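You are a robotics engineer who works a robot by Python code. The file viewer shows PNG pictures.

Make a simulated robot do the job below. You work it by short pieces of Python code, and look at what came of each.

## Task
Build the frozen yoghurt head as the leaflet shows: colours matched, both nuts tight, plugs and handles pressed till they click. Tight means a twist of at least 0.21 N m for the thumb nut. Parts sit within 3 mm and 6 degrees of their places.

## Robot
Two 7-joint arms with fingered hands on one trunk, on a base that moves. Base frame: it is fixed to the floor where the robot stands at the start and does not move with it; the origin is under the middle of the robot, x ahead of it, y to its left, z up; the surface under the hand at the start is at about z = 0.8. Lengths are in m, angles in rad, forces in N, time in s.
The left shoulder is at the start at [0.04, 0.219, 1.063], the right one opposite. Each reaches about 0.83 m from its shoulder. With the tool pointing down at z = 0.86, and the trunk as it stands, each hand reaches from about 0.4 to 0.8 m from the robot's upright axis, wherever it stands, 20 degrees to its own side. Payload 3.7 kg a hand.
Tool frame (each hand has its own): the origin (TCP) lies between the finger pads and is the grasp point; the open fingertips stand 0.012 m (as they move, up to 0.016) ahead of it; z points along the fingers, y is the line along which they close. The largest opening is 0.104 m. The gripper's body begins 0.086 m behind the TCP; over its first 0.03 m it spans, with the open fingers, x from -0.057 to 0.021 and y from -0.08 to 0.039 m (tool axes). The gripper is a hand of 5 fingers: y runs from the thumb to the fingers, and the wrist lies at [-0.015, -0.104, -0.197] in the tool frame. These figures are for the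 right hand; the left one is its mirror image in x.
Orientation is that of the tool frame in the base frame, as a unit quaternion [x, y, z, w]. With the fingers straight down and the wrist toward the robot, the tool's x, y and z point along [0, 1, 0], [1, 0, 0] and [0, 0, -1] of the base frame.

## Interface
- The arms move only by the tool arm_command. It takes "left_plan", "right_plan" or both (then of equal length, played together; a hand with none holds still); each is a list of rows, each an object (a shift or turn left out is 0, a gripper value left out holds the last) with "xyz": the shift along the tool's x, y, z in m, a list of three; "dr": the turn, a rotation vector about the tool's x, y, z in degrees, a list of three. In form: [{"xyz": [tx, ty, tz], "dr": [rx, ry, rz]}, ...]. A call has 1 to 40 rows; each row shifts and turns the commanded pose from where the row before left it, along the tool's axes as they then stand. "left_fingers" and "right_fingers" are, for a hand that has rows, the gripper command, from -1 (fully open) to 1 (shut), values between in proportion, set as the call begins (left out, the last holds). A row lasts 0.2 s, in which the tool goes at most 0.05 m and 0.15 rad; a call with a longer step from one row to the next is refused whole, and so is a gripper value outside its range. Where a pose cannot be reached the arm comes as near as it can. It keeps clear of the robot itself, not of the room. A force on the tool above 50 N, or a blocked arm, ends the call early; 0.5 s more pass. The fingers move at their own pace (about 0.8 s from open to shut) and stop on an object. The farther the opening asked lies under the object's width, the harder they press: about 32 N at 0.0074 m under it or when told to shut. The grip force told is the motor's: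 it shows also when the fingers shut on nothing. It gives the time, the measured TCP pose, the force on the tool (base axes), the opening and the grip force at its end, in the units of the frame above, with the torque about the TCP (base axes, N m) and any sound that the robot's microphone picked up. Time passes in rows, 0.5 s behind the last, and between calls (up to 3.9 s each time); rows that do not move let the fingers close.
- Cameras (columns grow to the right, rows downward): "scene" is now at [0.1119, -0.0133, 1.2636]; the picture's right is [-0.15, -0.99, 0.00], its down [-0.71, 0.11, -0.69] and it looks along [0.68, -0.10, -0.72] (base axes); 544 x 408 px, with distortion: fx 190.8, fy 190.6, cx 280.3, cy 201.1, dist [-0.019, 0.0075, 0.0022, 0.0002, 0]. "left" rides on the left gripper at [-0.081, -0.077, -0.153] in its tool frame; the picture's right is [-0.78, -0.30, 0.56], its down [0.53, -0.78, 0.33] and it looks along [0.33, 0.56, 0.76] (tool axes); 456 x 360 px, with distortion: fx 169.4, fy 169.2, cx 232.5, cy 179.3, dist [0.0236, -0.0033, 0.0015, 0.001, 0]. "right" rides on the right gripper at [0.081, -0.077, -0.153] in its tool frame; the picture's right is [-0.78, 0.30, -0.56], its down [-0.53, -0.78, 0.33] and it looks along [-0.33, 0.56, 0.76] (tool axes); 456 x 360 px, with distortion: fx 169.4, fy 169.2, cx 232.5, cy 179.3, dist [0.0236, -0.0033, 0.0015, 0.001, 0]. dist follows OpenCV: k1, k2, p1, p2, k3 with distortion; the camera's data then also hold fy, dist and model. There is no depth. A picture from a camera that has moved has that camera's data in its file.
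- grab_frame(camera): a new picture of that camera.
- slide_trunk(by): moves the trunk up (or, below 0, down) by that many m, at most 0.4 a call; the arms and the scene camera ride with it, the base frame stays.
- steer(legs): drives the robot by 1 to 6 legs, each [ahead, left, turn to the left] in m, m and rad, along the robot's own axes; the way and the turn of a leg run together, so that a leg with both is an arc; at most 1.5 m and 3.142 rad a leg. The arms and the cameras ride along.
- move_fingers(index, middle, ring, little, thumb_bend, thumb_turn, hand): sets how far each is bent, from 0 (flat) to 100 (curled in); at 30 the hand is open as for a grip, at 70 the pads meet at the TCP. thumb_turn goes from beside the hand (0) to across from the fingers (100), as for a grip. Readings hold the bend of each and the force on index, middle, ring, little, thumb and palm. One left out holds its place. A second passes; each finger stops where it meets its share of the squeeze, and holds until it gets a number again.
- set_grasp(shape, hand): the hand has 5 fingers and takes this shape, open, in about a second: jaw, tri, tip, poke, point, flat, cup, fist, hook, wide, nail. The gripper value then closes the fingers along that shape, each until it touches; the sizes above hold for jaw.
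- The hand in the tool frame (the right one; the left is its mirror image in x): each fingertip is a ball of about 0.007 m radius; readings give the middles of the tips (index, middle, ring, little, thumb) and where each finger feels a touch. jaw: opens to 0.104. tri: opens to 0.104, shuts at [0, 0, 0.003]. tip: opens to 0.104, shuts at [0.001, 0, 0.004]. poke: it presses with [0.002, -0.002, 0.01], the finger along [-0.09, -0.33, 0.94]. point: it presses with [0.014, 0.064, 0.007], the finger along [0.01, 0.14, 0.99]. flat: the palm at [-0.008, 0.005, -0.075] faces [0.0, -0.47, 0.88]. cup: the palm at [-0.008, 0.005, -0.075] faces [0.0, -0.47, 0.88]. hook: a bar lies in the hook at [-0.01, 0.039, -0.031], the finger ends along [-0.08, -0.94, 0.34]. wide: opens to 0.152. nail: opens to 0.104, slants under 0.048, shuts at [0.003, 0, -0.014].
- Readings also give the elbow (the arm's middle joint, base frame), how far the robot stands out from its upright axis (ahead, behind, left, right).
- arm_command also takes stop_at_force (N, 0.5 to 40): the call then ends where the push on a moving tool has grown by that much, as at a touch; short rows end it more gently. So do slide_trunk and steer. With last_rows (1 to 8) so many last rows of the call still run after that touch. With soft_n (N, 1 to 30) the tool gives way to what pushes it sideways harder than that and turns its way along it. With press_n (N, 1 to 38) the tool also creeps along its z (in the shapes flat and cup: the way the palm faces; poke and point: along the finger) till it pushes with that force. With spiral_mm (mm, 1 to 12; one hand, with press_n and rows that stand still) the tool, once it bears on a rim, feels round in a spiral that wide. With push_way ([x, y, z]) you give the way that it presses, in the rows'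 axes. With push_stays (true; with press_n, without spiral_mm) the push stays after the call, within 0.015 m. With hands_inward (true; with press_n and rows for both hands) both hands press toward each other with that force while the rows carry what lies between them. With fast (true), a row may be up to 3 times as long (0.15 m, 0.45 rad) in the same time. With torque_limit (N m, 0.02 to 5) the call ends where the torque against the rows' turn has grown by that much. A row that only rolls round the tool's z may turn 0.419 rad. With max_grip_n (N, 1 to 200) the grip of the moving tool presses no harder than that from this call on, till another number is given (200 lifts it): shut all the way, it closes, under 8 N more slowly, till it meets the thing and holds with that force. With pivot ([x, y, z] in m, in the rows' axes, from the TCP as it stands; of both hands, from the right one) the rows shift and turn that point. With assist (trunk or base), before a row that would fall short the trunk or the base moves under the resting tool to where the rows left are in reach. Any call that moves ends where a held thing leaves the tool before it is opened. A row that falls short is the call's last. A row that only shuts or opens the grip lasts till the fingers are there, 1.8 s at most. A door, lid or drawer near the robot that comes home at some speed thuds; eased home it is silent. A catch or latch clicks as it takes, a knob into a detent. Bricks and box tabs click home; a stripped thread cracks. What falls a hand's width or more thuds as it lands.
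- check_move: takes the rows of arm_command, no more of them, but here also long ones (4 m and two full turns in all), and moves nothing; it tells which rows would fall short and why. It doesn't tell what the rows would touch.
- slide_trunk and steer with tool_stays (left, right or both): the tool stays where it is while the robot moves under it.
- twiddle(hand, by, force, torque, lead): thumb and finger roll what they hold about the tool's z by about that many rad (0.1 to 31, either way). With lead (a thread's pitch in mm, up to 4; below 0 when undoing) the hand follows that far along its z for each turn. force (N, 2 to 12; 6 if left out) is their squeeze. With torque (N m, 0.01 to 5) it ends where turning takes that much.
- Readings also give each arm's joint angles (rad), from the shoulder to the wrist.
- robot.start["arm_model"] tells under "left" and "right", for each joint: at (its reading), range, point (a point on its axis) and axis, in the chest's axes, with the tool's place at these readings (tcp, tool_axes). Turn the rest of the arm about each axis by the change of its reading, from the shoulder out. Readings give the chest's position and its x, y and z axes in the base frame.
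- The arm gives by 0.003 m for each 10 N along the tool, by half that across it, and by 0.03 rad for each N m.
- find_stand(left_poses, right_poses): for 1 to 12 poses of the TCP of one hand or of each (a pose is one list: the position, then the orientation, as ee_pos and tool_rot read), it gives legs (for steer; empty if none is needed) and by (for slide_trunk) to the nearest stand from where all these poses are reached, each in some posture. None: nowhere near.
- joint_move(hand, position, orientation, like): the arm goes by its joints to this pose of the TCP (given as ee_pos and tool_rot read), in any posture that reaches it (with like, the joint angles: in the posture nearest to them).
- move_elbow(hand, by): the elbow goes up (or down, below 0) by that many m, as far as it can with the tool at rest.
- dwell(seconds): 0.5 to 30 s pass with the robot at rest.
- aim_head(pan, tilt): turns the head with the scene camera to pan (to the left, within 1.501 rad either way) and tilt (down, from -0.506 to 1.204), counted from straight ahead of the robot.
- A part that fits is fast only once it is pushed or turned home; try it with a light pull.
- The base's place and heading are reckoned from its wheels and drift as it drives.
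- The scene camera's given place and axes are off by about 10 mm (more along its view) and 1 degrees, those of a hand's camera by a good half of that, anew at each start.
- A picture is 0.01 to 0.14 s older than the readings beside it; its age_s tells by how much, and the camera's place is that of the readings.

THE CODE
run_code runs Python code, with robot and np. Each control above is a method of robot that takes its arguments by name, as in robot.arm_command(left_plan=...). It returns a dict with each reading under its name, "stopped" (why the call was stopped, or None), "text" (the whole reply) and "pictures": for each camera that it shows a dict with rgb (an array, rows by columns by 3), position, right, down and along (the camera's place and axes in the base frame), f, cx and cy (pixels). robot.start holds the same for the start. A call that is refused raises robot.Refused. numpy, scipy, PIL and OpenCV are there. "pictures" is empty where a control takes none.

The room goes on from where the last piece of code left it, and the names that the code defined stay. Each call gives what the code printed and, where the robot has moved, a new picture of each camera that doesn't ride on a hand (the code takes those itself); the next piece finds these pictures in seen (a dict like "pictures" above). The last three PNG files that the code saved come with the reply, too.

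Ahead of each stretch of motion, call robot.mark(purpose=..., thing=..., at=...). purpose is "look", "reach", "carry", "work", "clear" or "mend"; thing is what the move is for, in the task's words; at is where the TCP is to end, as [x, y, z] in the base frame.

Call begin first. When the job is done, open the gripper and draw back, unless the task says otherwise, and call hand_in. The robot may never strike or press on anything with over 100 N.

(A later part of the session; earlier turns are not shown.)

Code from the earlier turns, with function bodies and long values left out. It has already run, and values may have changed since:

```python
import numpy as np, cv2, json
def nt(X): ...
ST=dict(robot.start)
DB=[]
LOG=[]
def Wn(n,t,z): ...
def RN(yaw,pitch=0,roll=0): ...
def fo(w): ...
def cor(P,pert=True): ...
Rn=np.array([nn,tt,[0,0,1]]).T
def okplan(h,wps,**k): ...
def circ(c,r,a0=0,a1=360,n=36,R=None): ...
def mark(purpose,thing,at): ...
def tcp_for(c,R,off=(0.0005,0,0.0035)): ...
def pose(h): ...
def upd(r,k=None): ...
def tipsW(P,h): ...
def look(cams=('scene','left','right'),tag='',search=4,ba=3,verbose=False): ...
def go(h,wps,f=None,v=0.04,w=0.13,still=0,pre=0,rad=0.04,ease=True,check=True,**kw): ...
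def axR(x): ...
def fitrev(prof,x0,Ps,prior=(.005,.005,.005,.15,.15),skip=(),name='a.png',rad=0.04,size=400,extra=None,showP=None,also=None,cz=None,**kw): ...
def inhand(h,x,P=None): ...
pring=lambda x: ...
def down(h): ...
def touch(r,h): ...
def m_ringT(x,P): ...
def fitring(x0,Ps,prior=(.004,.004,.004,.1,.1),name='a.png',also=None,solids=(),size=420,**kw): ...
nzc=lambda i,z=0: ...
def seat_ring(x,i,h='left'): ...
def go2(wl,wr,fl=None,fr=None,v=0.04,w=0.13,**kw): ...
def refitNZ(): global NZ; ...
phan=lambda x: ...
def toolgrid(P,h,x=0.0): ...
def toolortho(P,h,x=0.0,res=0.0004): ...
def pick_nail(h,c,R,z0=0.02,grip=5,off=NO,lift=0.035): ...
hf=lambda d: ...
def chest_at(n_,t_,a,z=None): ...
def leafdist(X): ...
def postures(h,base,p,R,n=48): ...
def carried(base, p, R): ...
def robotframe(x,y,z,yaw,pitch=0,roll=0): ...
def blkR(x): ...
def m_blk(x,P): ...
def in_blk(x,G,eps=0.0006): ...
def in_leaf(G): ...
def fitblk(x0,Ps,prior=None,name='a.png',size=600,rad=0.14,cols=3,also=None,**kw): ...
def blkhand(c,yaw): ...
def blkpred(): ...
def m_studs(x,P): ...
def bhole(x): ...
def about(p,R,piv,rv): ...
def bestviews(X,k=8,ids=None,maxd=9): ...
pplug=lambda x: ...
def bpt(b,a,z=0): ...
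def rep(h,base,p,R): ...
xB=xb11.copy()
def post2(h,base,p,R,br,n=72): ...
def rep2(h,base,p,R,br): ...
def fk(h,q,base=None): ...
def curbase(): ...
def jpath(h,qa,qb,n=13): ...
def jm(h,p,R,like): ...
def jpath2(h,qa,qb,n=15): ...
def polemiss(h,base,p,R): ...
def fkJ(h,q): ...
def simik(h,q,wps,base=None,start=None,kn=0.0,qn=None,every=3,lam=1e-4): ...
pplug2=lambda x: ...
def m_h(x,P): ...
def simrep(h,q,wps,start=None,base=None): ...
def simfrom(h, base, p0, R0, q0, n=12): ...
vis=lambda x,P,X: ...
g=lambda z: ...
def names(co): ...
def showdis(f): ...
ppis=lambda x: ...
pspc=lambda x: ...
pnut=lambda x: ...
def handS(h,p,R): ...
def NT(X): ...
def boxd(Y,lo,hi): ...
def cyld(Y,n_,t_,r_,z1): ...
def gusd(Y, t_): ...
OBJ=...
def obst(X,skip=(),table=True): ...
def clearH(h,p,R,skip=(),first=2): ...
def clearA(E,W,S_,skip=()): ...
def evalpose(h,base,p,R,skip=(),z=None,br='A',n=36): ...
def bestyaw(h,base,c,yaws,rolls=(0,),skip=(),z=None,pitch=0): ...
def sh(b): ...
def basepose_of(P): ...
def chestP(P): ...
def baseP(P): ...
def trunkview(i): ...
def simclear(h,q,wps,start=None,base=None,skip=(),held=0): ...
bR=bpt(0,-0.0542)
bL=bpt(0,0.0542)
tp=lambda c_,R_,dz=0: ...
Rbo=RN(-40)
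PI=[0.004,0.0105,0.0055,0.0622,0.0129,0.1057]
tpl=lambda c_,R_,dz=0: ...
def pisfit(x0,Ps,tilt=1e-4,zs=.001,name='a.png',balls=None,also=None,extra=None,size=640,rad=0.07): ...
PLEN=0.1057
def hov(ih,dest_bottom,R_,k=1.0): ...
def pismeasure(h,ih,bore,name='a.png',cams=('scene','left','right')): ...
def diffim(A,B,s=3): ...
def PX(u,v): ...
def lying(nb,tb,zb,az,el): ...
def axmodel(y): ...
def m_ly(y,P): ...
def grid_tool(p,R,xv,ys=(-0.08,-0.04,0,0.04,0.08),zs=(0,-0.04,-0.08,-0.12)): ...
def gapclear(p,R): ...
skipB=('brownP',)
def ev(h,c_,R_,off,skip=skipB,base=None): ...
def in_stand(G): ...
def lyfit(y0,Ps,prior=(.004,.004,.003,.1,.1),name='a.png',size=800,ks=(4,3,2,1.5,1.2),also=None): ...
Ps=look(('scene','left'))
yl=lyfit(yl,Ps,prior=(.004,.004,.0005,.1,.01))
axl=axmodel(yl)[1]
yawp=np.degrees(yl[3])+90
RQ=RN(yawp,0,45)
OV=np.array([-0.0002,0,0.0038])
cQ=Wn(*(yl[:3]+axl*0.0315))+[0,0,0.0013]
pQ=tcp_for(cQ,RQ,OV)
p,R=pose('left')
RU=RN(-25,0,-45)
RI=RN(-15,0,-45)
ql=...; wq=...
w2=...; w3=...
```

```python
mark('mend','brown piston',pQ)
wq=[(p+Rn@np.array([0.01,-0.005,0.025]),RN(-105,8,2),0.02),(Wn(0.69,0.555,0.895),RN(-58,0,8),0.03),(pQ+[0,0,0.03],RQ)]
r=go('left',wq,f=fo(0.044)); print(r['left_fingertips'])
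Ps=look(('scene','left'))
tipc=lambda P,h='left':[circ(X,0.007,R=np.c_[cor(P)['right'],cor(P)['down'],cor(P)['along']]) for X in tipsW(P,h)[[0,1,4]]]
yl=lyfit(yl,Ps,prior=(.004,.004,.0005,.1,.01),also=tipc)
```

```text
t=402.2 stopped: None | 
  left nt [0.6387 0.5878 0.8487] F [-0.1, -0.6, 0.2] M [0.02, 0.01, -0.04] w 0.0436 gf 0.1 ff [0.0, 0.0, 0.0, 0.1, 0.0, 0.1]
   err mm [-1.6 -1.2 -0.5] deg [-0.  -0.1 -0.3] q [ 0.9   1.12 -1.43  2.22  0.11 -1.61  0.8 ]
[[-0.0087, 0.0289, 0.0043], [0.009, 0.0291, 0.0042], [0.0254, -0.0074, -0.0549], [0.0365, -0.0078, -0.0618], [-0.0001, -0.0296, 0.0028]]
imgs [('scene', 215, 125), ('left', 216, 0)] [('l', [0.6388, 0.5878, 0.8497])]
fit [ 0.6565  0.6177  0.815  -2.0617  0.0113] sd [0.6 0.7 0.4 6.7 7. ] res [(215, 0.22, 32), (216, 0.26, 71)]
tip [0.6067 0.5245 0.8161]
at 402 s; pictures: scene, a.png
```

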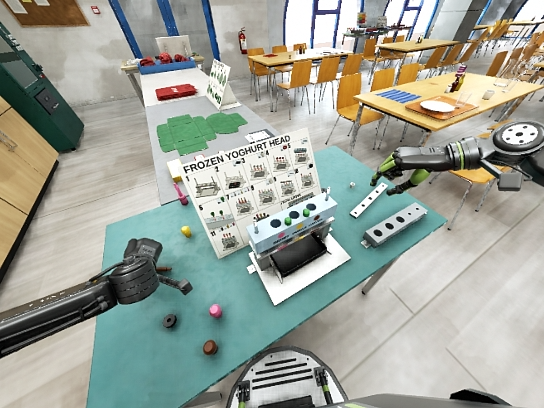

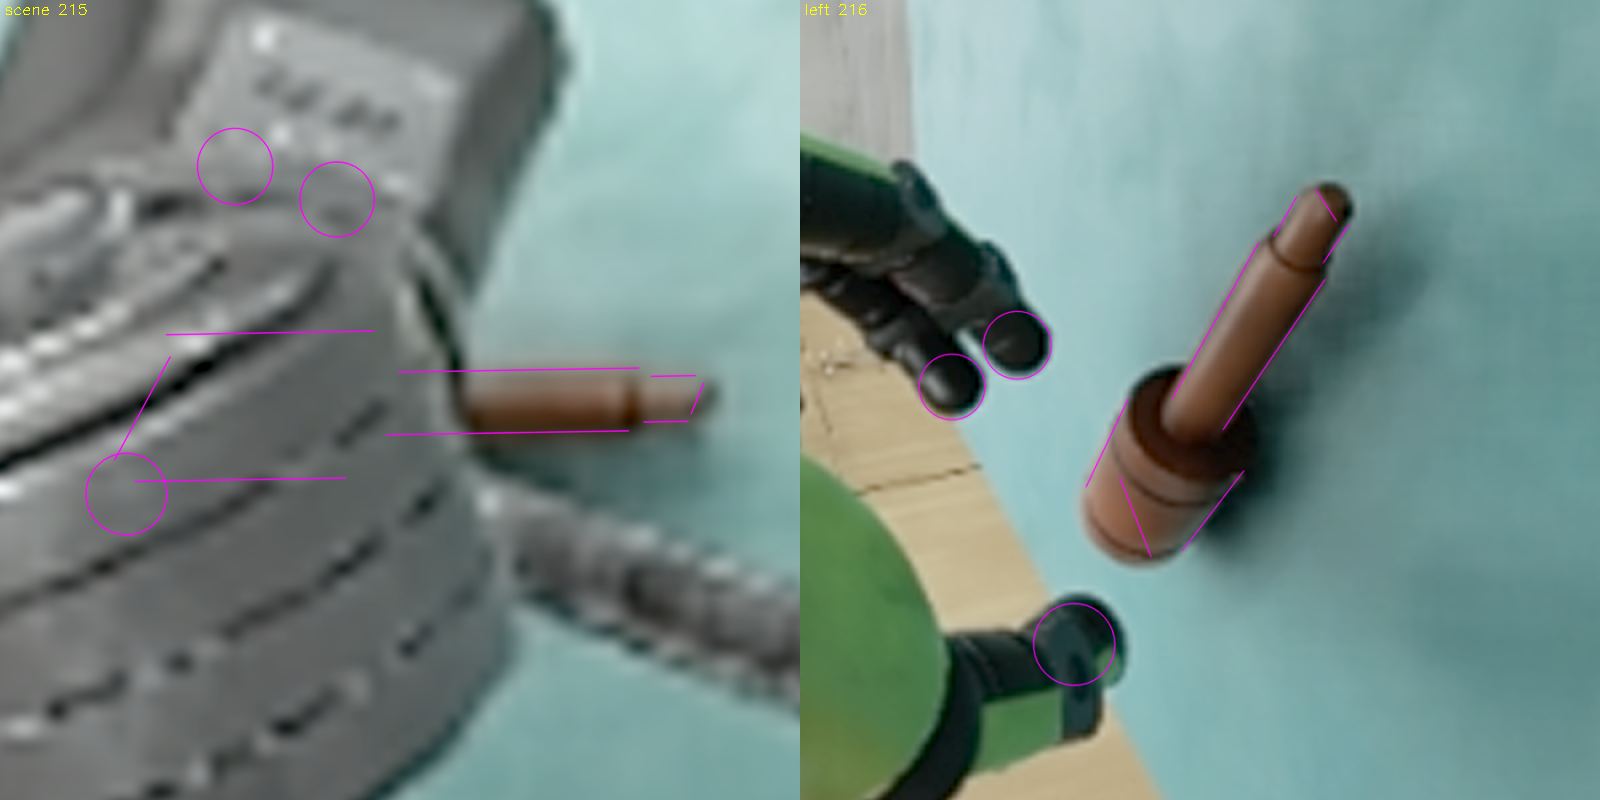

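```python
az=yl[3]; x_=fitrev(ppis,np.r_[axmodel(yl)[0][:2],0.8147,-np.pi/2*np.sin(az),np.pi/2*np.cos(az),PI],[DB[213],DB[214],DB[216]],prior=[.004,.004,.001,.03,.03]+[1e-5]*6,name='a.png',rad=0.07,size=600)
ax_=axR(x_)[:,2]; print(nt(ax_)); cQ=Wn(*x_[:3])-ax_*(0.0622+0.0115); cQ[2]=0.816; print(nt(cQ)); pQ=tcp_for(cQ,RQ,OV)
r=go('left',[(pQ+[0,0,0.018],RQ,0.004),(pQ,RQ)],v=0.005,stop_at_force=2.5,ease=False); print(touch(r,'left'),nt(pose('left')[0]+RQ@OV))
r=go('left',[],f=1,still=7,max_grip_n=14); print(r['left_fingertips'],touch(r,'left'))
Ps=look(('left',)); x_=fitrev(ppis,x_,Ps,prior=[.003,.003,.001,.03,.03]+[1e-5]*6,name='b.png',rad=0.07,size=800,also=tipc); ih=inhand('left',x_); print(ih)
```

```text
fit [ 0.6073  0.525   0.8144  1.383  -0.7379  0.004   0.0105  0.0055  0.0622  0.0129  0.1057] sd [0.3 0.2 0.3 4.9 3.1 0.  0.  0.  0.  0.  0. ] res [(213, 0.35, 176), (214, 0.49, 132), (216, 0.33, 189)]
[-0.4707 -0.8823  0.0033]
[0.642 0.59  0.816]
t=404.0 stopped: None | 
  left nt [0.6402 0.5884 0.8183] F [-0.6, -0.2, 0.2] M [0.03, -0.02, 0.0] w 0.0436 gf 0.0 ff [0.0, 0.0, 0.0, 0.0, 0.0, 0.0]
   err mm [-1.2  1.4 -1. ] deg [ 0.2 -0.   0.1] q [ 0.85  1.08 -1.45  2.14  0.04 -1.57  0.85]
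[] [0.6414 0.5907 0.8155]
t=406.8 stopped: None | 
  left nt [0.6406 0.5883 0.8184] F [0.9, 0.6, 0.2] M [0.01, 0.03, 0.0] w 0.0194 gf 14.1 ff [6.8, 6.6, 0.1, 0.0, 12.8, 0.0]
[[-0.0092, 0.0186, 0.0039], [0.0079, 0.0153, 0.0037], [0.025, -0.0046, -0.0648], [0.0372, -0.0059, -0.0698], [0.0001, -0.0179, 0.0029]] ['left_touch: [[-0.0077, 0.013, 0.0042], [0.0071, 0.0115, 0.0062], -, -, [-0.001, -0.0126, 0.0041]]']
imgs [('left', 217, 0)] [('l', [0.6408, 0.5882, 0.8191])]
fit [ 0.6064  0.525   0.8148  1.375  -0.7444  0.004   0.0105  0.0055  0.0622  0.0129  0.1057] sd [1.  0.5 0.6 9.9 7.6 0.  0.  0.  0.  0.  0. ] res [(217, 0.25, 129)]
(array([-0.0539, -0.0014, -0.0479]), array([-0.7016, -0.0174, -0.7124]))
at 407 s; pictures: scene, a.png, b.png
```

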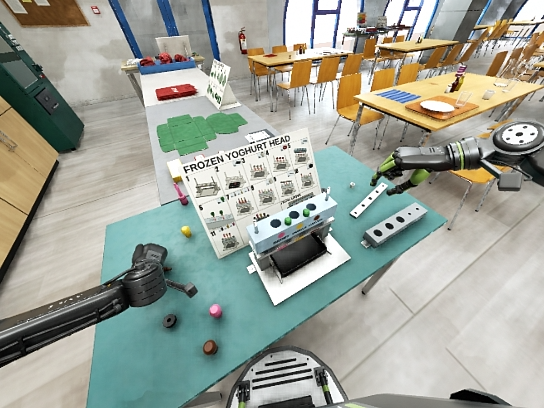

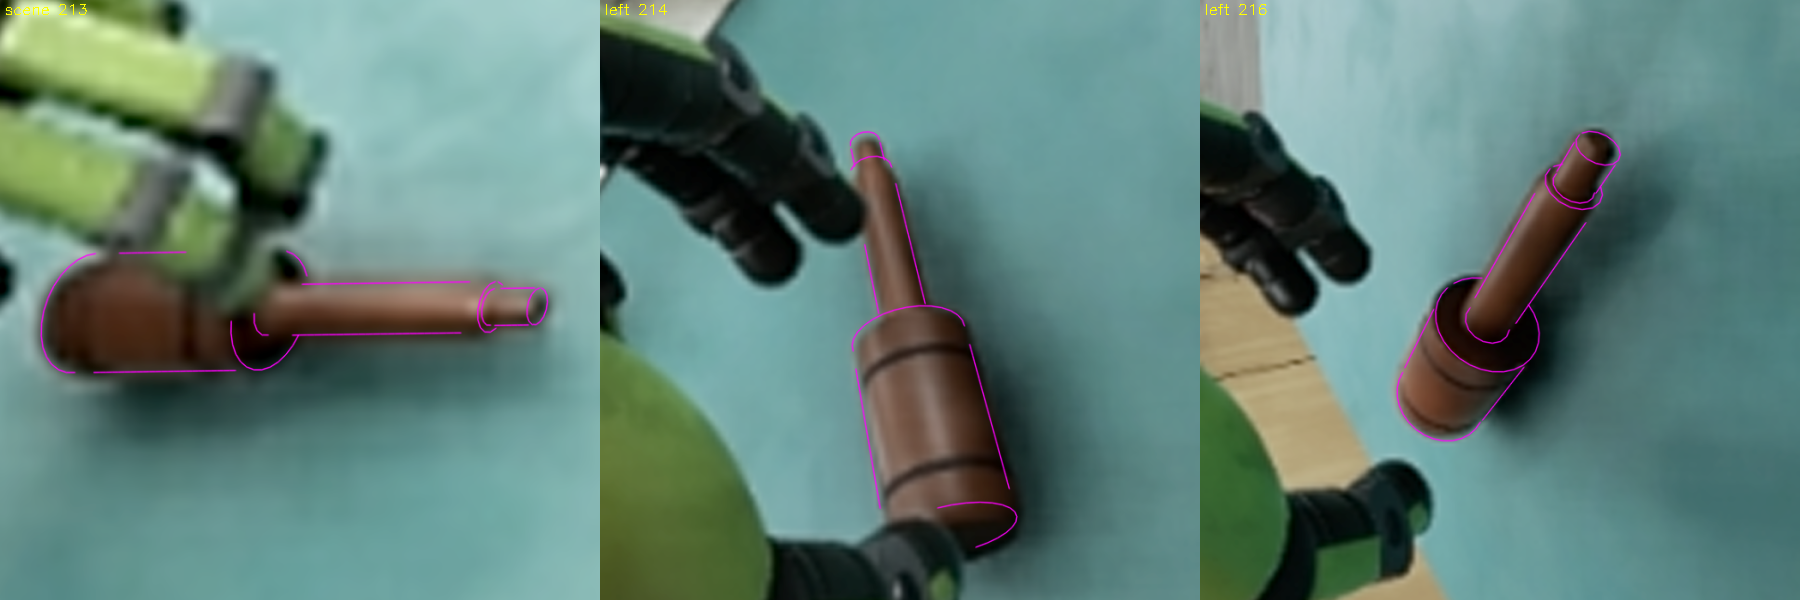

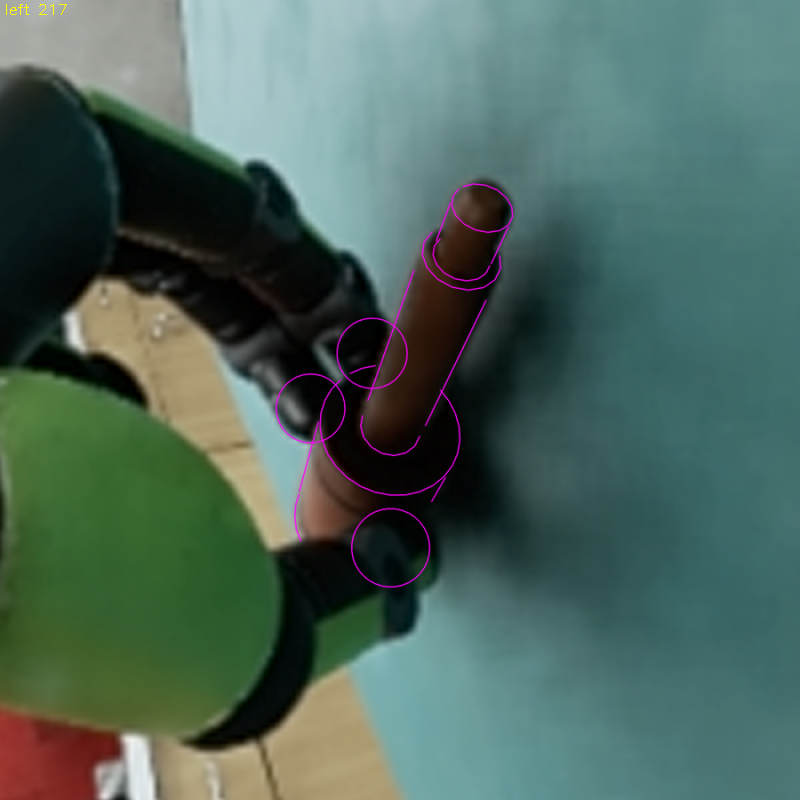

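```python
p,R=pose('left')
mark('carry','brown piston',bR+[0,0,0.02])
w2=[(p+[0,0,0.035],R,0.02),(Wn(0.645,0.515,0.885),RN(-27,0,0),0.03),(Wn(0.59,0.42,0.92),RU)]
r=go('left',w2); print(r['left_fingertips'],touch(r,'left'))
def refit_in(h,ih,Ps,name='a.png',also=None,extra=None,pr=.003,tilt=.05):
    p,R=pose(h); a_=Rn.T@R@ih[1]; c_=np.cross([0,0,1],a_); rv=c_/max(1e-9,np.linalg.norm(c_))*np.arctan2(np.linalg.norm(c_),a_[2])
    return fitrev(ppis,np.r_[nt(p+R@ih[0]),rv[:2],PI],Ps,prior=[pr,pr,pr,tilt,tilt]+[1e-5]*6,name=name,rad=0.07,size=640,also=also,extra=extra)
Ps=look(('scene','left')); x_=refit_in('left',ih,Ps); ih2=inhand('left',x_); print(ih,ih2)
```

```text
t=410.2 stopped: None | 
  left nt [0.5904 0.4205 0.9197] F [0.9, -0.2, -0.2] M [-0.03, -0.03, 0.04] w 0.0197 gf 9.5 ff [5.2, 4.3, 0.1, 0.0, 9.0, 0.1]
   err mm [ 0.8  0.9 -0.5] deg [-0.5 -0.1 -0.1] q [ 0.79  1.32 -1.1   2.07  1.48 -0.44  0.78]
[[-0.0092, 0.0186, 0.0039], [0.0092, 0.0156, 0.0039], [0.025, -0.0045, -0.0652], [0.0369, -0.0071, -0.0709], [0.0001, -0.0179, 0.0029]] ['left_touch: [[-0.0084, 0.0128, 0.0038], [0.006, 0.0115, 0.008], -, -, [-0.0016, -0.012, 0.0043]]']
imgs [('scene', 218, 126), ('left', 219, 106)] [('l', [0.5903, 0.4212, 0.9193])]
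fit [ 0.5875  0.4167  0.9906 -0.0151  0.0085  0.004   0.0105  0.0055  0.0622  0.0129  0.1057] sd [0.2 0.2 0.3 3.6 2.9 0.  0.  0.  0.  0.  0. ] res [(218, 0.19, 176), (219, 0.28, 168)]
(array([-0.0539, -0.0014, -0.0479]), array([-0.7016, -0.0174, -0.7124])) (array([-0.0542, -0.0004, -0.0465]), array([-0.6967,  0.0052, -0.7173]))
at 410 s; pictures: scene, a.png
```

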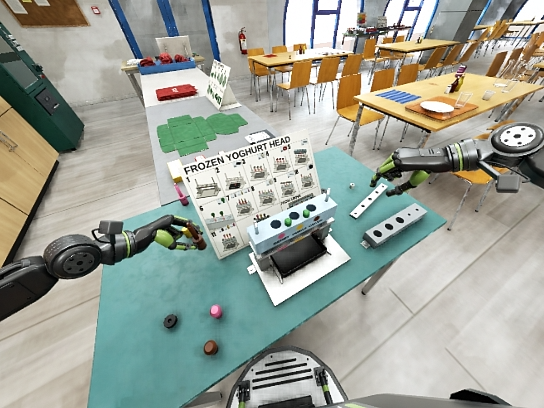

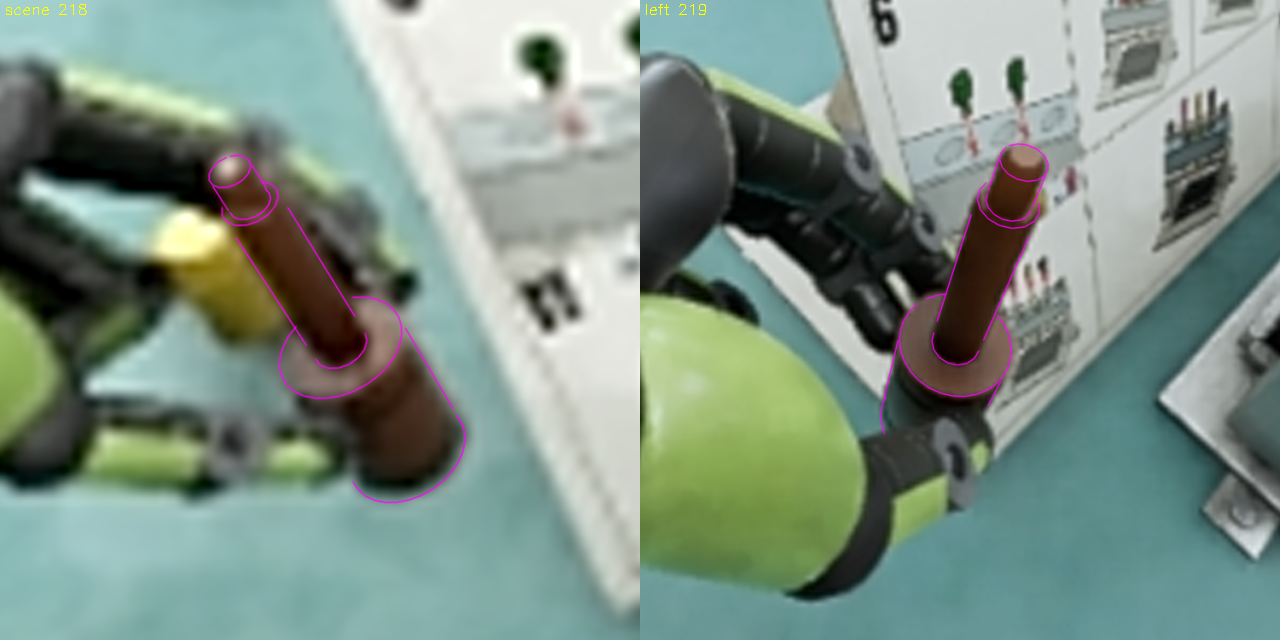

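```python
ih=ih2
w3=[(Wn(0.56,0.37,1.05),RU,0.05),(Wn(0.52,0.26,1.085),RN(-20,0,-45),0.05),hov(ih,bR+[0,0,0.06],RI)+(0.03,),hov(ih,bR+[0,0,0.008],RI)]
r=go('left',w3); print(r['left_fingertips'],touch(r,'left'))
def pismeasure(h,ih,bore,name='a.png',cams=('scene','left','right')):
    Ps=look(cams); x=refit_in(h,ih,Ps,name=name,also=lambda P:[circ(bore,0.013)],extra=lambda G:in_blk(xB,G))
    xb_=fitblk(xB,Ps,prior=[.002,.002,.001,.002,.002,.004],name=None); bo=bore+Wn(*xb_[:3])-Wn(*xB[:3])
    bot=Wn(*x[:3])-axR(x)[:,2]*PLEN; print('bottom - bore mm',np.round((nt(bot)-nt(bo))*1000,1),'tilt',x[3:5]); return x,bo,inhand(h,x)
x_,bo,ih=pismeasure('left',ih,bR); print(ih)
```

```text
t=413.8 stopped: None | 
  left nt [0.5042 0.1185 1.0098] F [0.6, 0.2, -1.8] M [0.02, 0.01, 0.04] w 0.0188 gf 10.0 ff [5.2, 3.5, 0.0, 0.0, 8.2, 0.0]
   err mm [ 0.9 -0.3  0.7] deg [0.2 0.4 0.1] q [ 1.23  0.3  -1.28  1.99  0.56 -1.28  1.97]
[[-0.0105, 0.0177, 0.0043], [0.0092, 0.0137, 0.0039], [0.025, -0.0045, -0.0652], [0.0369, -0.0071, -0.0709], [0.0001, -0.0179, 0.0029]] ['left_touch: [[-0.0096, 0.0125, 0.0045], [0.0042, 0.0121, 0.0104], -, -, [-0.0016, -0.0124, 0.0035]]']
imgs [('scene', 220, 46), ('left', 221, 57), ('right', 222, 49)] [('l', [0.5041, 0.1183, 1.0098]), ('r', [0.4256, -0.0468, 1.0281])]
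fit [ 0.5031  0.1138  1.0799 -0.0486  0.0089  0.004   0.0105  0.0055  0.0622  0.0129  0.1057] sd [0.2 0.2 0.2 3.4 3.5 0.  0.  0.  0.  0.  0. ] res [(220, 0.39, 160), (221, 0.59, 117), (222, 0.35, 170)]
fit [ 0.4997  0.1668  0.9669  0.     -0.0005  0.022 ] sd [0.1 0.1 0.1 1.3 1.7 1.1] res [(220, 0.14, 270), (221, 0.3, 92), (222, 0.15, 268)]
bottom - bore mm [ 1.2 -4.   7.5] tilt [-0.0486  0.0089]
(array([-0.0522,  0.0001, -0.047 ]), array([-0.6608, -0.0059, -0.7506]))
at 414 s; pictures: scene, a.png
```

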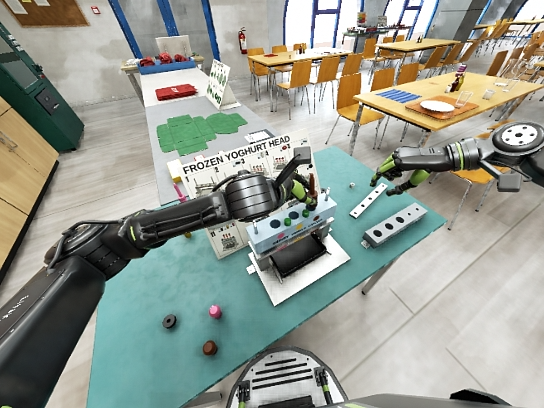

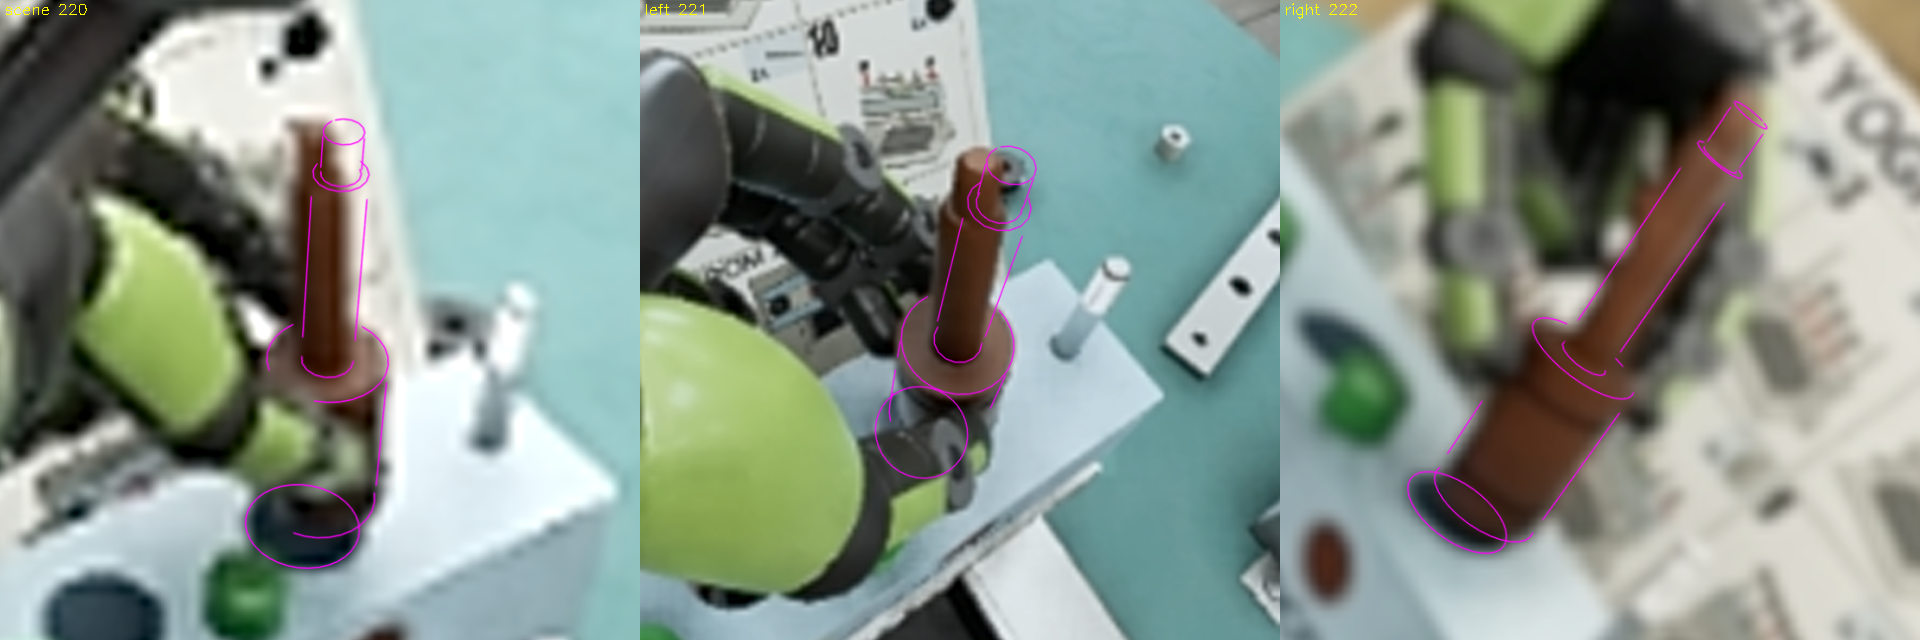

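```python
Ps=[DB[220],DB[221],DB[222]]
x0_=x_.copy(); x0_[1]+=0.007; x0_[3]=-0.15
x_=fitrev(ppis,x0_,Ps,prior=[.004,.004,.003,.1,.1]+[1e-5]*6,name='a.png',rad=0.07,size=640,extra=lambda G:in_blk(xB,G),ks=(4,3,2,1.5,1.2,1.2),also=lambda P:[circ(bo,0.013)])
bot=Wn(*x_[:3])-axR(x_)[:,2]*PLEN; print('bottom - bore mm',np.round((nt(bot)-nt(bo))*1000,1)); ih=inhand('left',x_); print(ih, np.degrees(np.arctan2(-ih[1][0],-ih[1][2])))
print([ (l['time'],l.get('left_grip_width')) for l in LOG[-4:]])
```

```text
fit [ 0.5051  0.1184  1.0799 -0.1102  0.0462  0.004   0.0105  0.0055  0.0622  0.0129  0.1057] sd [0.2 0.2 0.2 2.7 3.1 0.  0.  0.  0.  0.  0. ] res [(220, 0.21, 164), (221, 0.31, 173), (222, 0.49, 173)]
bottom - bore mm [-0.7 -5.9  8. ]
(array([-0.0486,  0.0009, -0.0505]), array([-0.6073,  0.0142, -0.7943])) 37.40124716061704
[(404.0, 0.0436), (406.8, 0.0194), (410.2, 0.0197), (413.8, 0.0188)]
at 414 s; pictures: a.png
```

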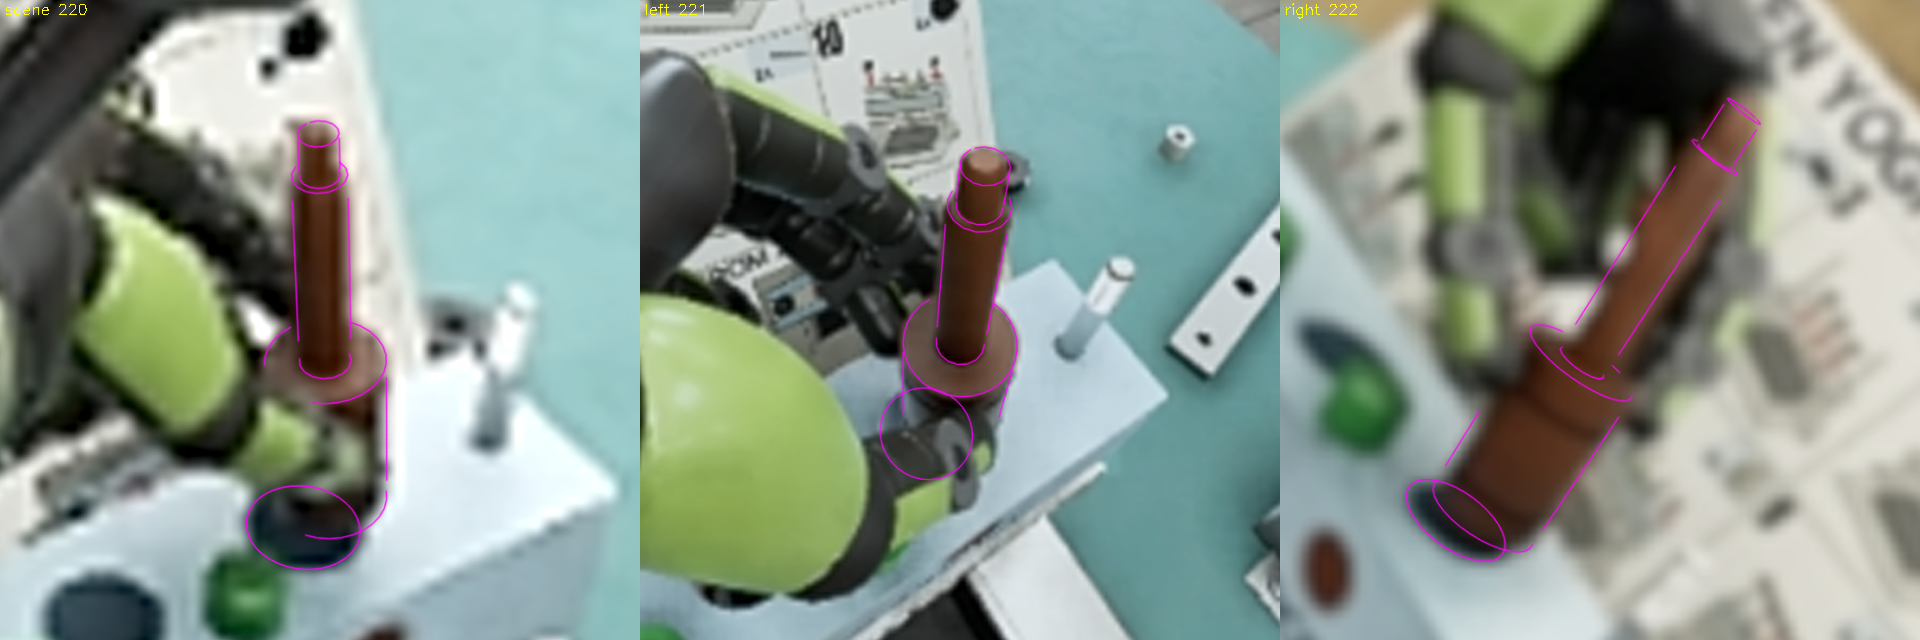

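```python
p,R=pose('left')
r=go('left',[hov(ih,bo+[0,0,0.004],R)],v=0.01,w=0.06,ease=False); print(r['left_fingertips'],touch(r,'left'))
def pismeasure(h,ih,bore,name='a.png',cams=('scene','left','right')):
    Ps=look(cams); p,R=pose(h); a_=Rn.T@R@ih[1]; c_=np.cross([0,0,1],a_)
    x=fitrev(ppis,np.r_[nt(p+R@ih[0]),c_[:2],PI],Ps,prior=[.004,.004,.003,.1,.1]+[1e-5]*6,name=name,rad=0.07,size=640,extra=lambda G:in_blk(xB,G),ks=(5,4,3,2,1.5,1.2,1.2),also=lambda P:[circ(bore,0.013)])
    xb_=fitblk(xB,Ps,prior=[.002,.002,.001,.002,.002,.004],name=None); bo=bore+Wn(*xb_[:3])-Wn(*xB[:3])
    bot=Wn(*x[:3])-axR(x)[:,2]*PLEN; print('bottom - bore mm',np.round((nt(bot)-nt(bo))*1000,1),'tilt',x[3:5]); return x,bo,inhand(h,x)
x_,bo,ih=pismeasure('left',ih,bR); print(ih,np.degrees(np.arctan2(-ih[1][0],-ih[1][2])))
```

```text
t=414.5 stopped: None | 
  left nt [0.5042 0.1209 1.0073] F [0.3, 0.7, -0.6] M [0.01, 0.0, -0.01] w 0.0188 gf 9.6 ff [5.2, 3.5, 0.0, 0.1, 8.2, 0.0]
   err mm [2.2 1.2 0.7] deg [-0.2 -0.   0.1] q [ 1.3   0.26 -1.32  1.96  0.61 -1.37  1.94]
[[-0.0105, 0.0177, 0.0043], [0.0092, 0.0137, 0.0039], [0.025, -0.0045, -0.0652], [0.0369, -0.0071, -0.0709], [0.0001, -0.0179, 0.0029]] ['left_touch: [[-0.0086, 0.0137, 0.0042], [0.0047, 0.0115, 0.0103], -, -, [-0.0019, -0.0131, 0.0034]]']
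imgs [('scene', 223, 45), ('left', 224, 58), ('right', 225, 48)] [('l', [0.5037, 0.1203, 1.007]), ('r', [0.4255, -0.047, 1.028])]
fit [ 0.5018  0.1133  1.0765 -0.0078  0.0043  0.004   0.0105  0.0055  0.0622  0.0129  0.1057] sd [0.2 0.2 0.2 2.8 3.3 0.  0.  0.  0.  0.  0. ] res [(223, 0.25, 152), (224, 0.3, 173), (225, 0.54, 174)]
fit [ 0.4996  0.1668  0.9672  0.0005 -0.0007  0.0235] sd [0.1 0.1 0.1 1.3 1.7 1.1] res [(223, 0.15, 270), (224, 0.31, 102), (225, 0.15, 266)]
bottom - bore mm [ 0.5 -0.2  3.6] tilt [-0.0078  0.0043]
(array([-0.0483,  0.001 , -0.0505]), array([-0.6059,  0.0177, -0.7954])) 37.29829393313152
at 415 s; pictures: scene, a.png
```

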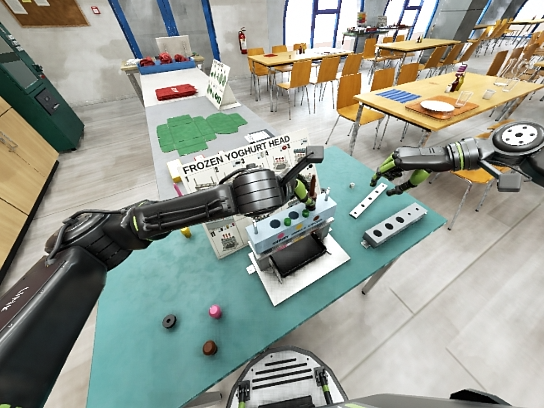

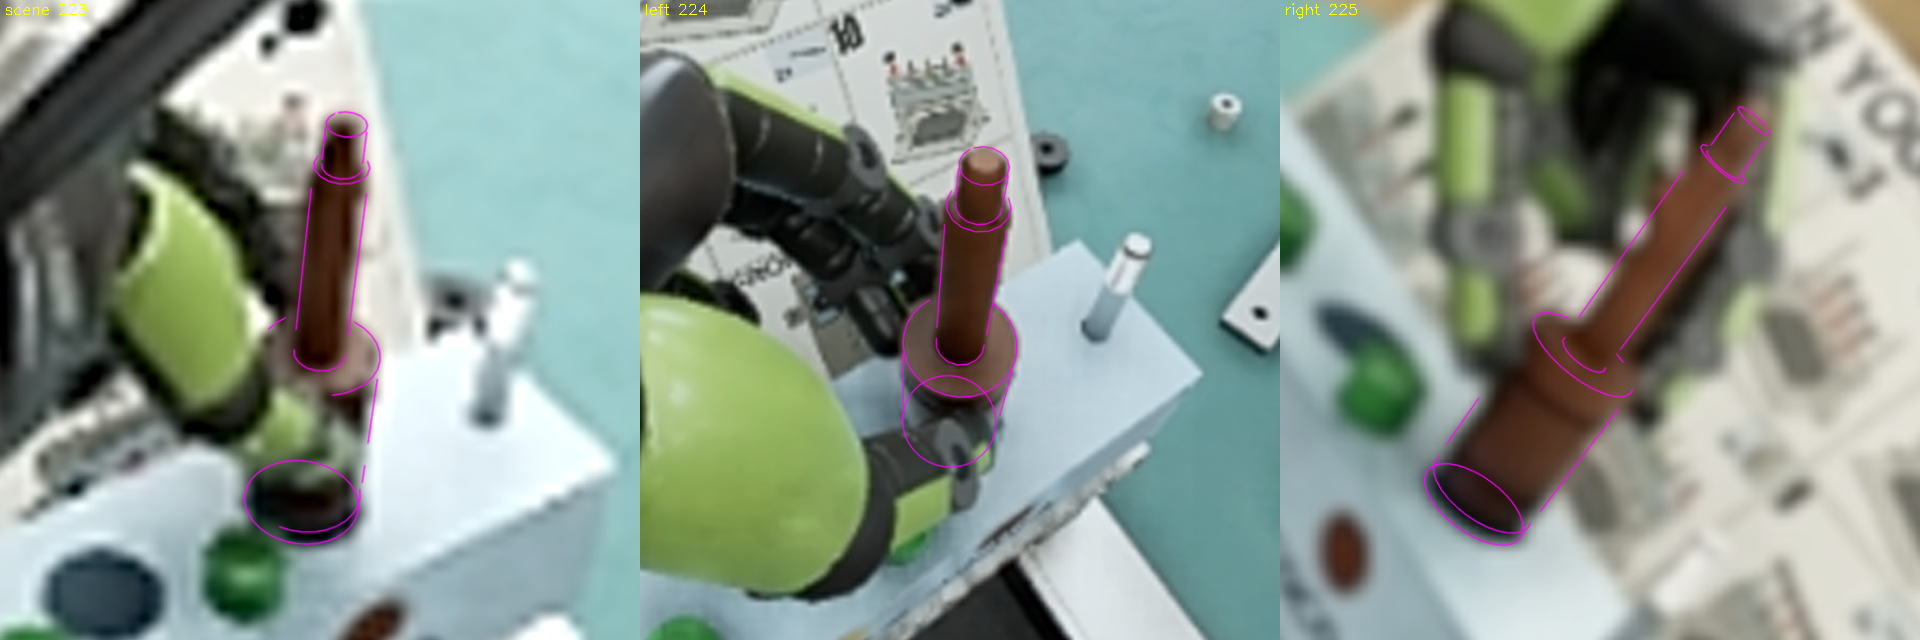

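```python
p,R=pose('left')
r=go('left',[hov(ih,bo+[0,0,0.001],R)+(0.001,),hov(ih,bo+[0,0,-0.017],R)],v=0.003,w=0.03,ease=False,stop_at_force=3); print(r['left_fingertips'],touch(r,'left'))
x_,bo2,ih2=pismeasure('left',ih,bR); print(ih2)
```

```text
t=416.4 stopped: None | 
  left nt [0.5026 0.1201 0.987 ] F [0.8, -0.5, 0.1] M [-0.02, 0.0, -0.02] w 0.0188 gf 10.1 ff [5.3, 3.2, 0.0, 0.1, 8.0, 0.0]
   err mm [-0.9 -0.2  1. ] deg [ 0.2 -0.2 -0.2] q [ 1.26  0.26 -1.35  1.96  0.56 -1.35  1.94]
[[-0.0105, 0.0177, 0.0043], [0.0092, 0.0137, 0.0039], [0.025, -0.0045, -0.0652], [0.0369, -0.0071, -0.0709], [0.0001, -0.0179, 0.0029]] ['left_touch: [[-0.0088, 0.0121, 0.0043], [0.0048, 0.0126, 0.0098], -, -, [-0.0025, -0.0134, 0.0041]]']
imgs [('scene', 226, 61), ('left', 227, 66), ('right', 228, 54)] [('l', [0.5022, 0.1208, 0.9871]), ('r', [0.4255, -0.0469, 1.0281])]
fit [ 0.5004  0.1137  1.0565 -0.0114  0.0088  0.004   0.0105  0.0055  0.0622  0.0129  0.1057] sd [0.2 0.2 0.2 3.1 3.7 0.  0.  0.  0.  0.  0. ] res [(226, 0.17, 139), (227, 0.35, 162), (228, 0.4, 145)]
fit [0.4997 0.167  0.9672 0.0005 0.0009 0.0221] sd [0.1 0.1 0.1 1.3 1.7 1. ] res [(226, 0.19, 248), (227, 0.22, 99), (228, 0.17, 236)]
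bottom - bore mm [ -1.4  -0.4 -16.4] tilt [-0.0114  0.0088]
(array([-0.0476,  0.0015, -0.051 ]), array([-0.5913,  0.0248, -0.8061]))
at 416 s; pictures: scene, a.png
```

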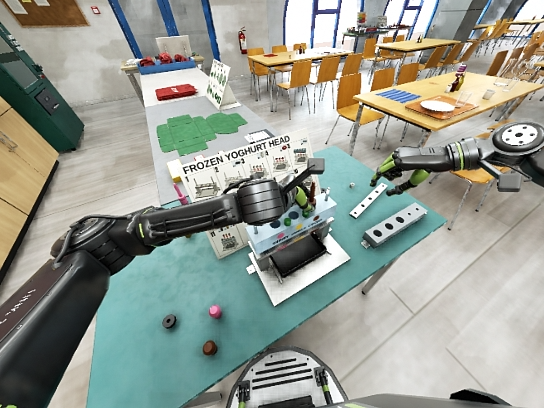

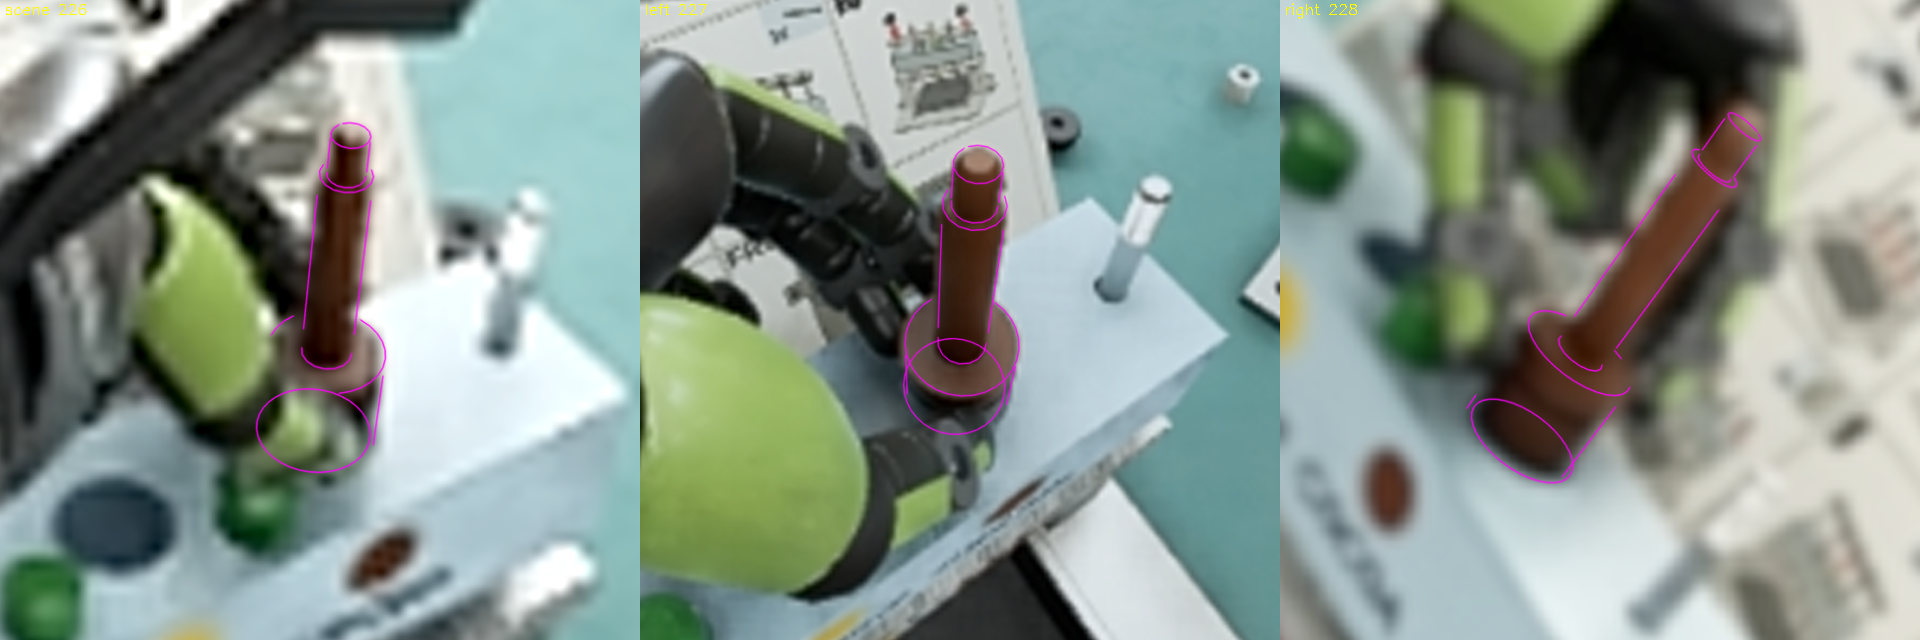

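```python
p,R=pose('left')
mark('clear','brown piston',p+[0,0,0.09])
r=go('left',[],f=fo(0.036),still=4)
Ps=look()
def pis_seated(bore,Ps,z0=1.024,name='a.png',zs=0.006):
    return fitrev(ppis,np.r_[nt(bore)[:2],z0,0,0,PI],Ps,prior=[.002,.002,zs,.02,.02]+[1e-5]*6,name=name,rad=0.07,size=640,extra=lambda G:in_blk(xB,G),ks=(5,4,3,2,1.5,1.2),also=lambda P:[circ(bore,0.013)])
x_=pis_seated(bR,Ps)
```

```text
t=418.2 stopped: None | 
  left nt [0.5023 0.1204 0.9872] F [0.4, -1.1, -0.3] M [-0.01, -0.01, -0.01] w 0.0348 gf 0.2 ff [0.1, 0.0, 0.0, 0.0, 0.1, 0.0]
imgs [('scene', 229, 65), ('left', 230, 68), ('right', 231, 53)] [('l', [0.5023, 0.1209, 0.9871]), ('r', [0.4255, -0.0468, 1.0281])]
fit [ 0.5019  0.1123  1.023   0.0015 -0.0035  0.004   0.0105  0.0055  0.0622  0.0129  0.1057] sd [0.2 0.2 0.4 6.5 7.6 0.  0.  0.  0.  0.  0. ] res [(229, 0.21, 82), (230, 0.33, 90), (231, 0.35, 91)]
at 418 s; pictures: scene, a.png
```

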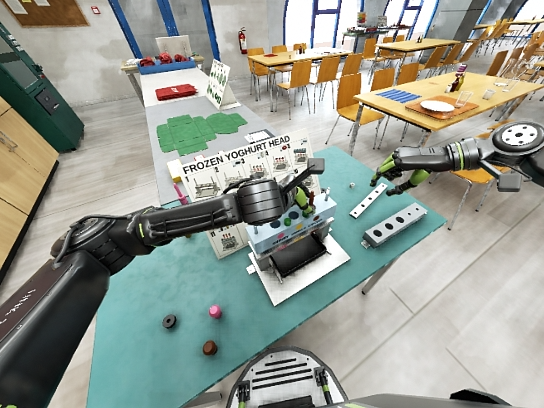

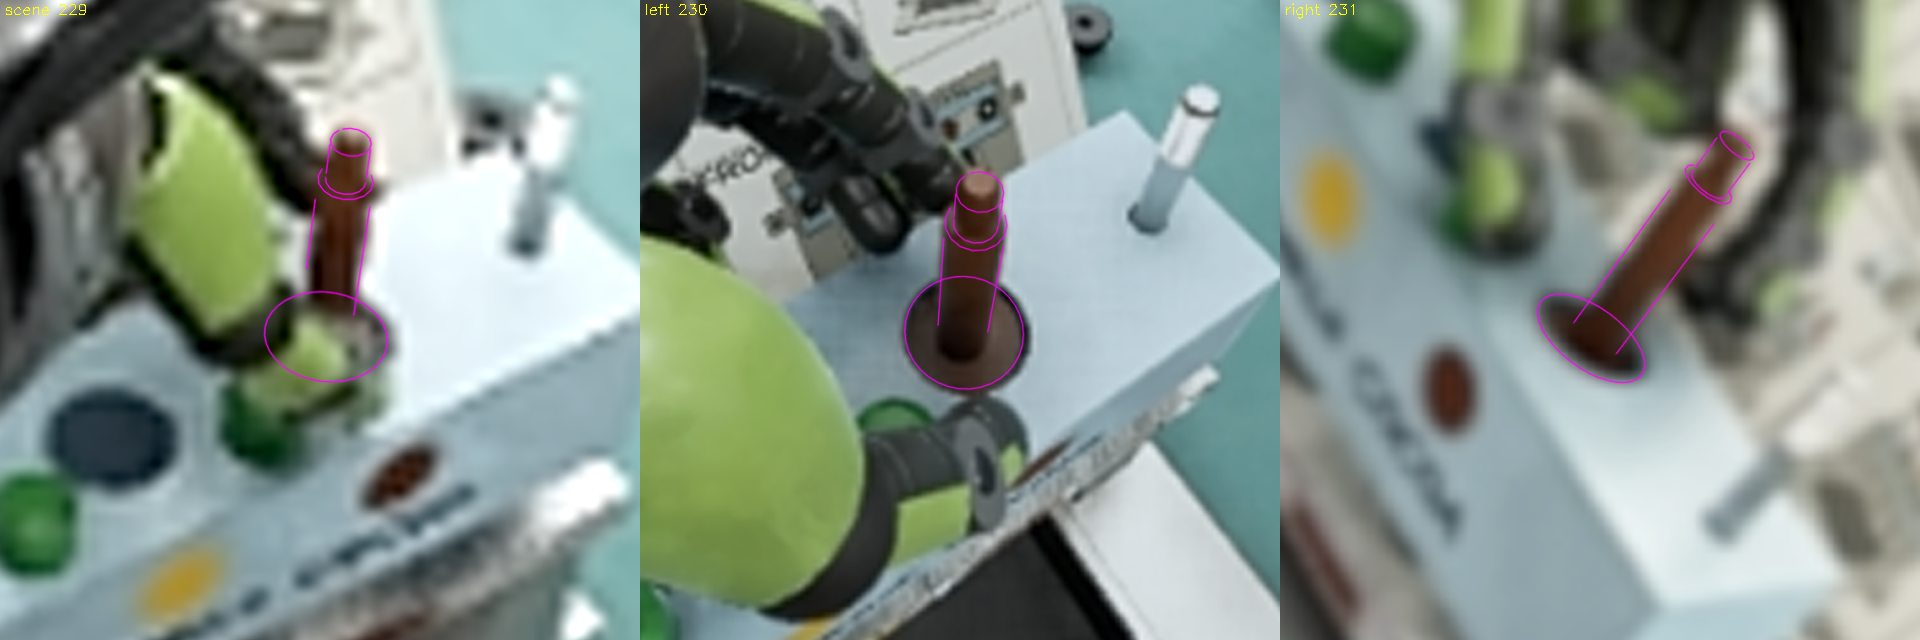

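```python
OBJ['brownP']=(0.5014,0.1125,0.006,1.024)
ZB=0.8015+0.035; cPk=Wn(0.8816,0.4428,ZB); Rpk=RN(-50); tv=lambda c_,R_,dz=0:(tcp_for(c_+[0,0,dz],R_,OV),R_)
p,R=pose('left')
w1=[(p+Rn@np.array([0.002,0.01,0.085]),R,0.03),(Wn(0.55,0.36,1.08),RN(-28,0,-20),0.08),(Wn(0.74,0.52,1.02),RN(-45,0,-3),0.08),tv(cPk,Rpk,0.13)+(0.03,),tv(cPk,Rpk,0.09)]
ql=simclear('left',ST['left_joint angles'],w1,skip=('brownP','pinkP'))
ql=simclear('left',ql,[tv(cPk,Rpk)],start=tv(cPk,Rpk,0.09),skip=('pinkP',))
w2=[tv(cPk,Rpk,0.09)+(0.04,),(Wn(0.72,0.53,1.0),RN(-45),0.08),(Wn(0.53,0.39,1.085),RN(-40),0.08),tv(bL,Rbo,0.11)+(0.03,),tv(bL,Rbo,0.012)]
ql=simclear('left',ql,w2,start=tv(cPk,Rpk),skip=('pinkP',))
print(okplan('left',w1+[tv(cPk,Rpk)]))
```

```text
j2max 1.12 err 0.000 marg j4 0.31 hand blk 0.025 arm studL 0.074 end [1.4, 0.45, -1.07, 0.47, 1.49, -1.08, -0.64]
  j2max 0.45 err 0.003 marg j4 0.07 hand leaf 0.038 arm leaf 0.097 end [1.33, 0.29, -1.0, 0.11, 1.57, -0.95, -0.93]
  j2max 2.57 err 0.421 marg j1 0.00 hand studL 0.019 arm leaf 0.079 end [-1.15, 2.57, 1.28, 2.09, 1.11, -1.18, 1.57]
every row is in reach
at 418 s; pictures: scene
```

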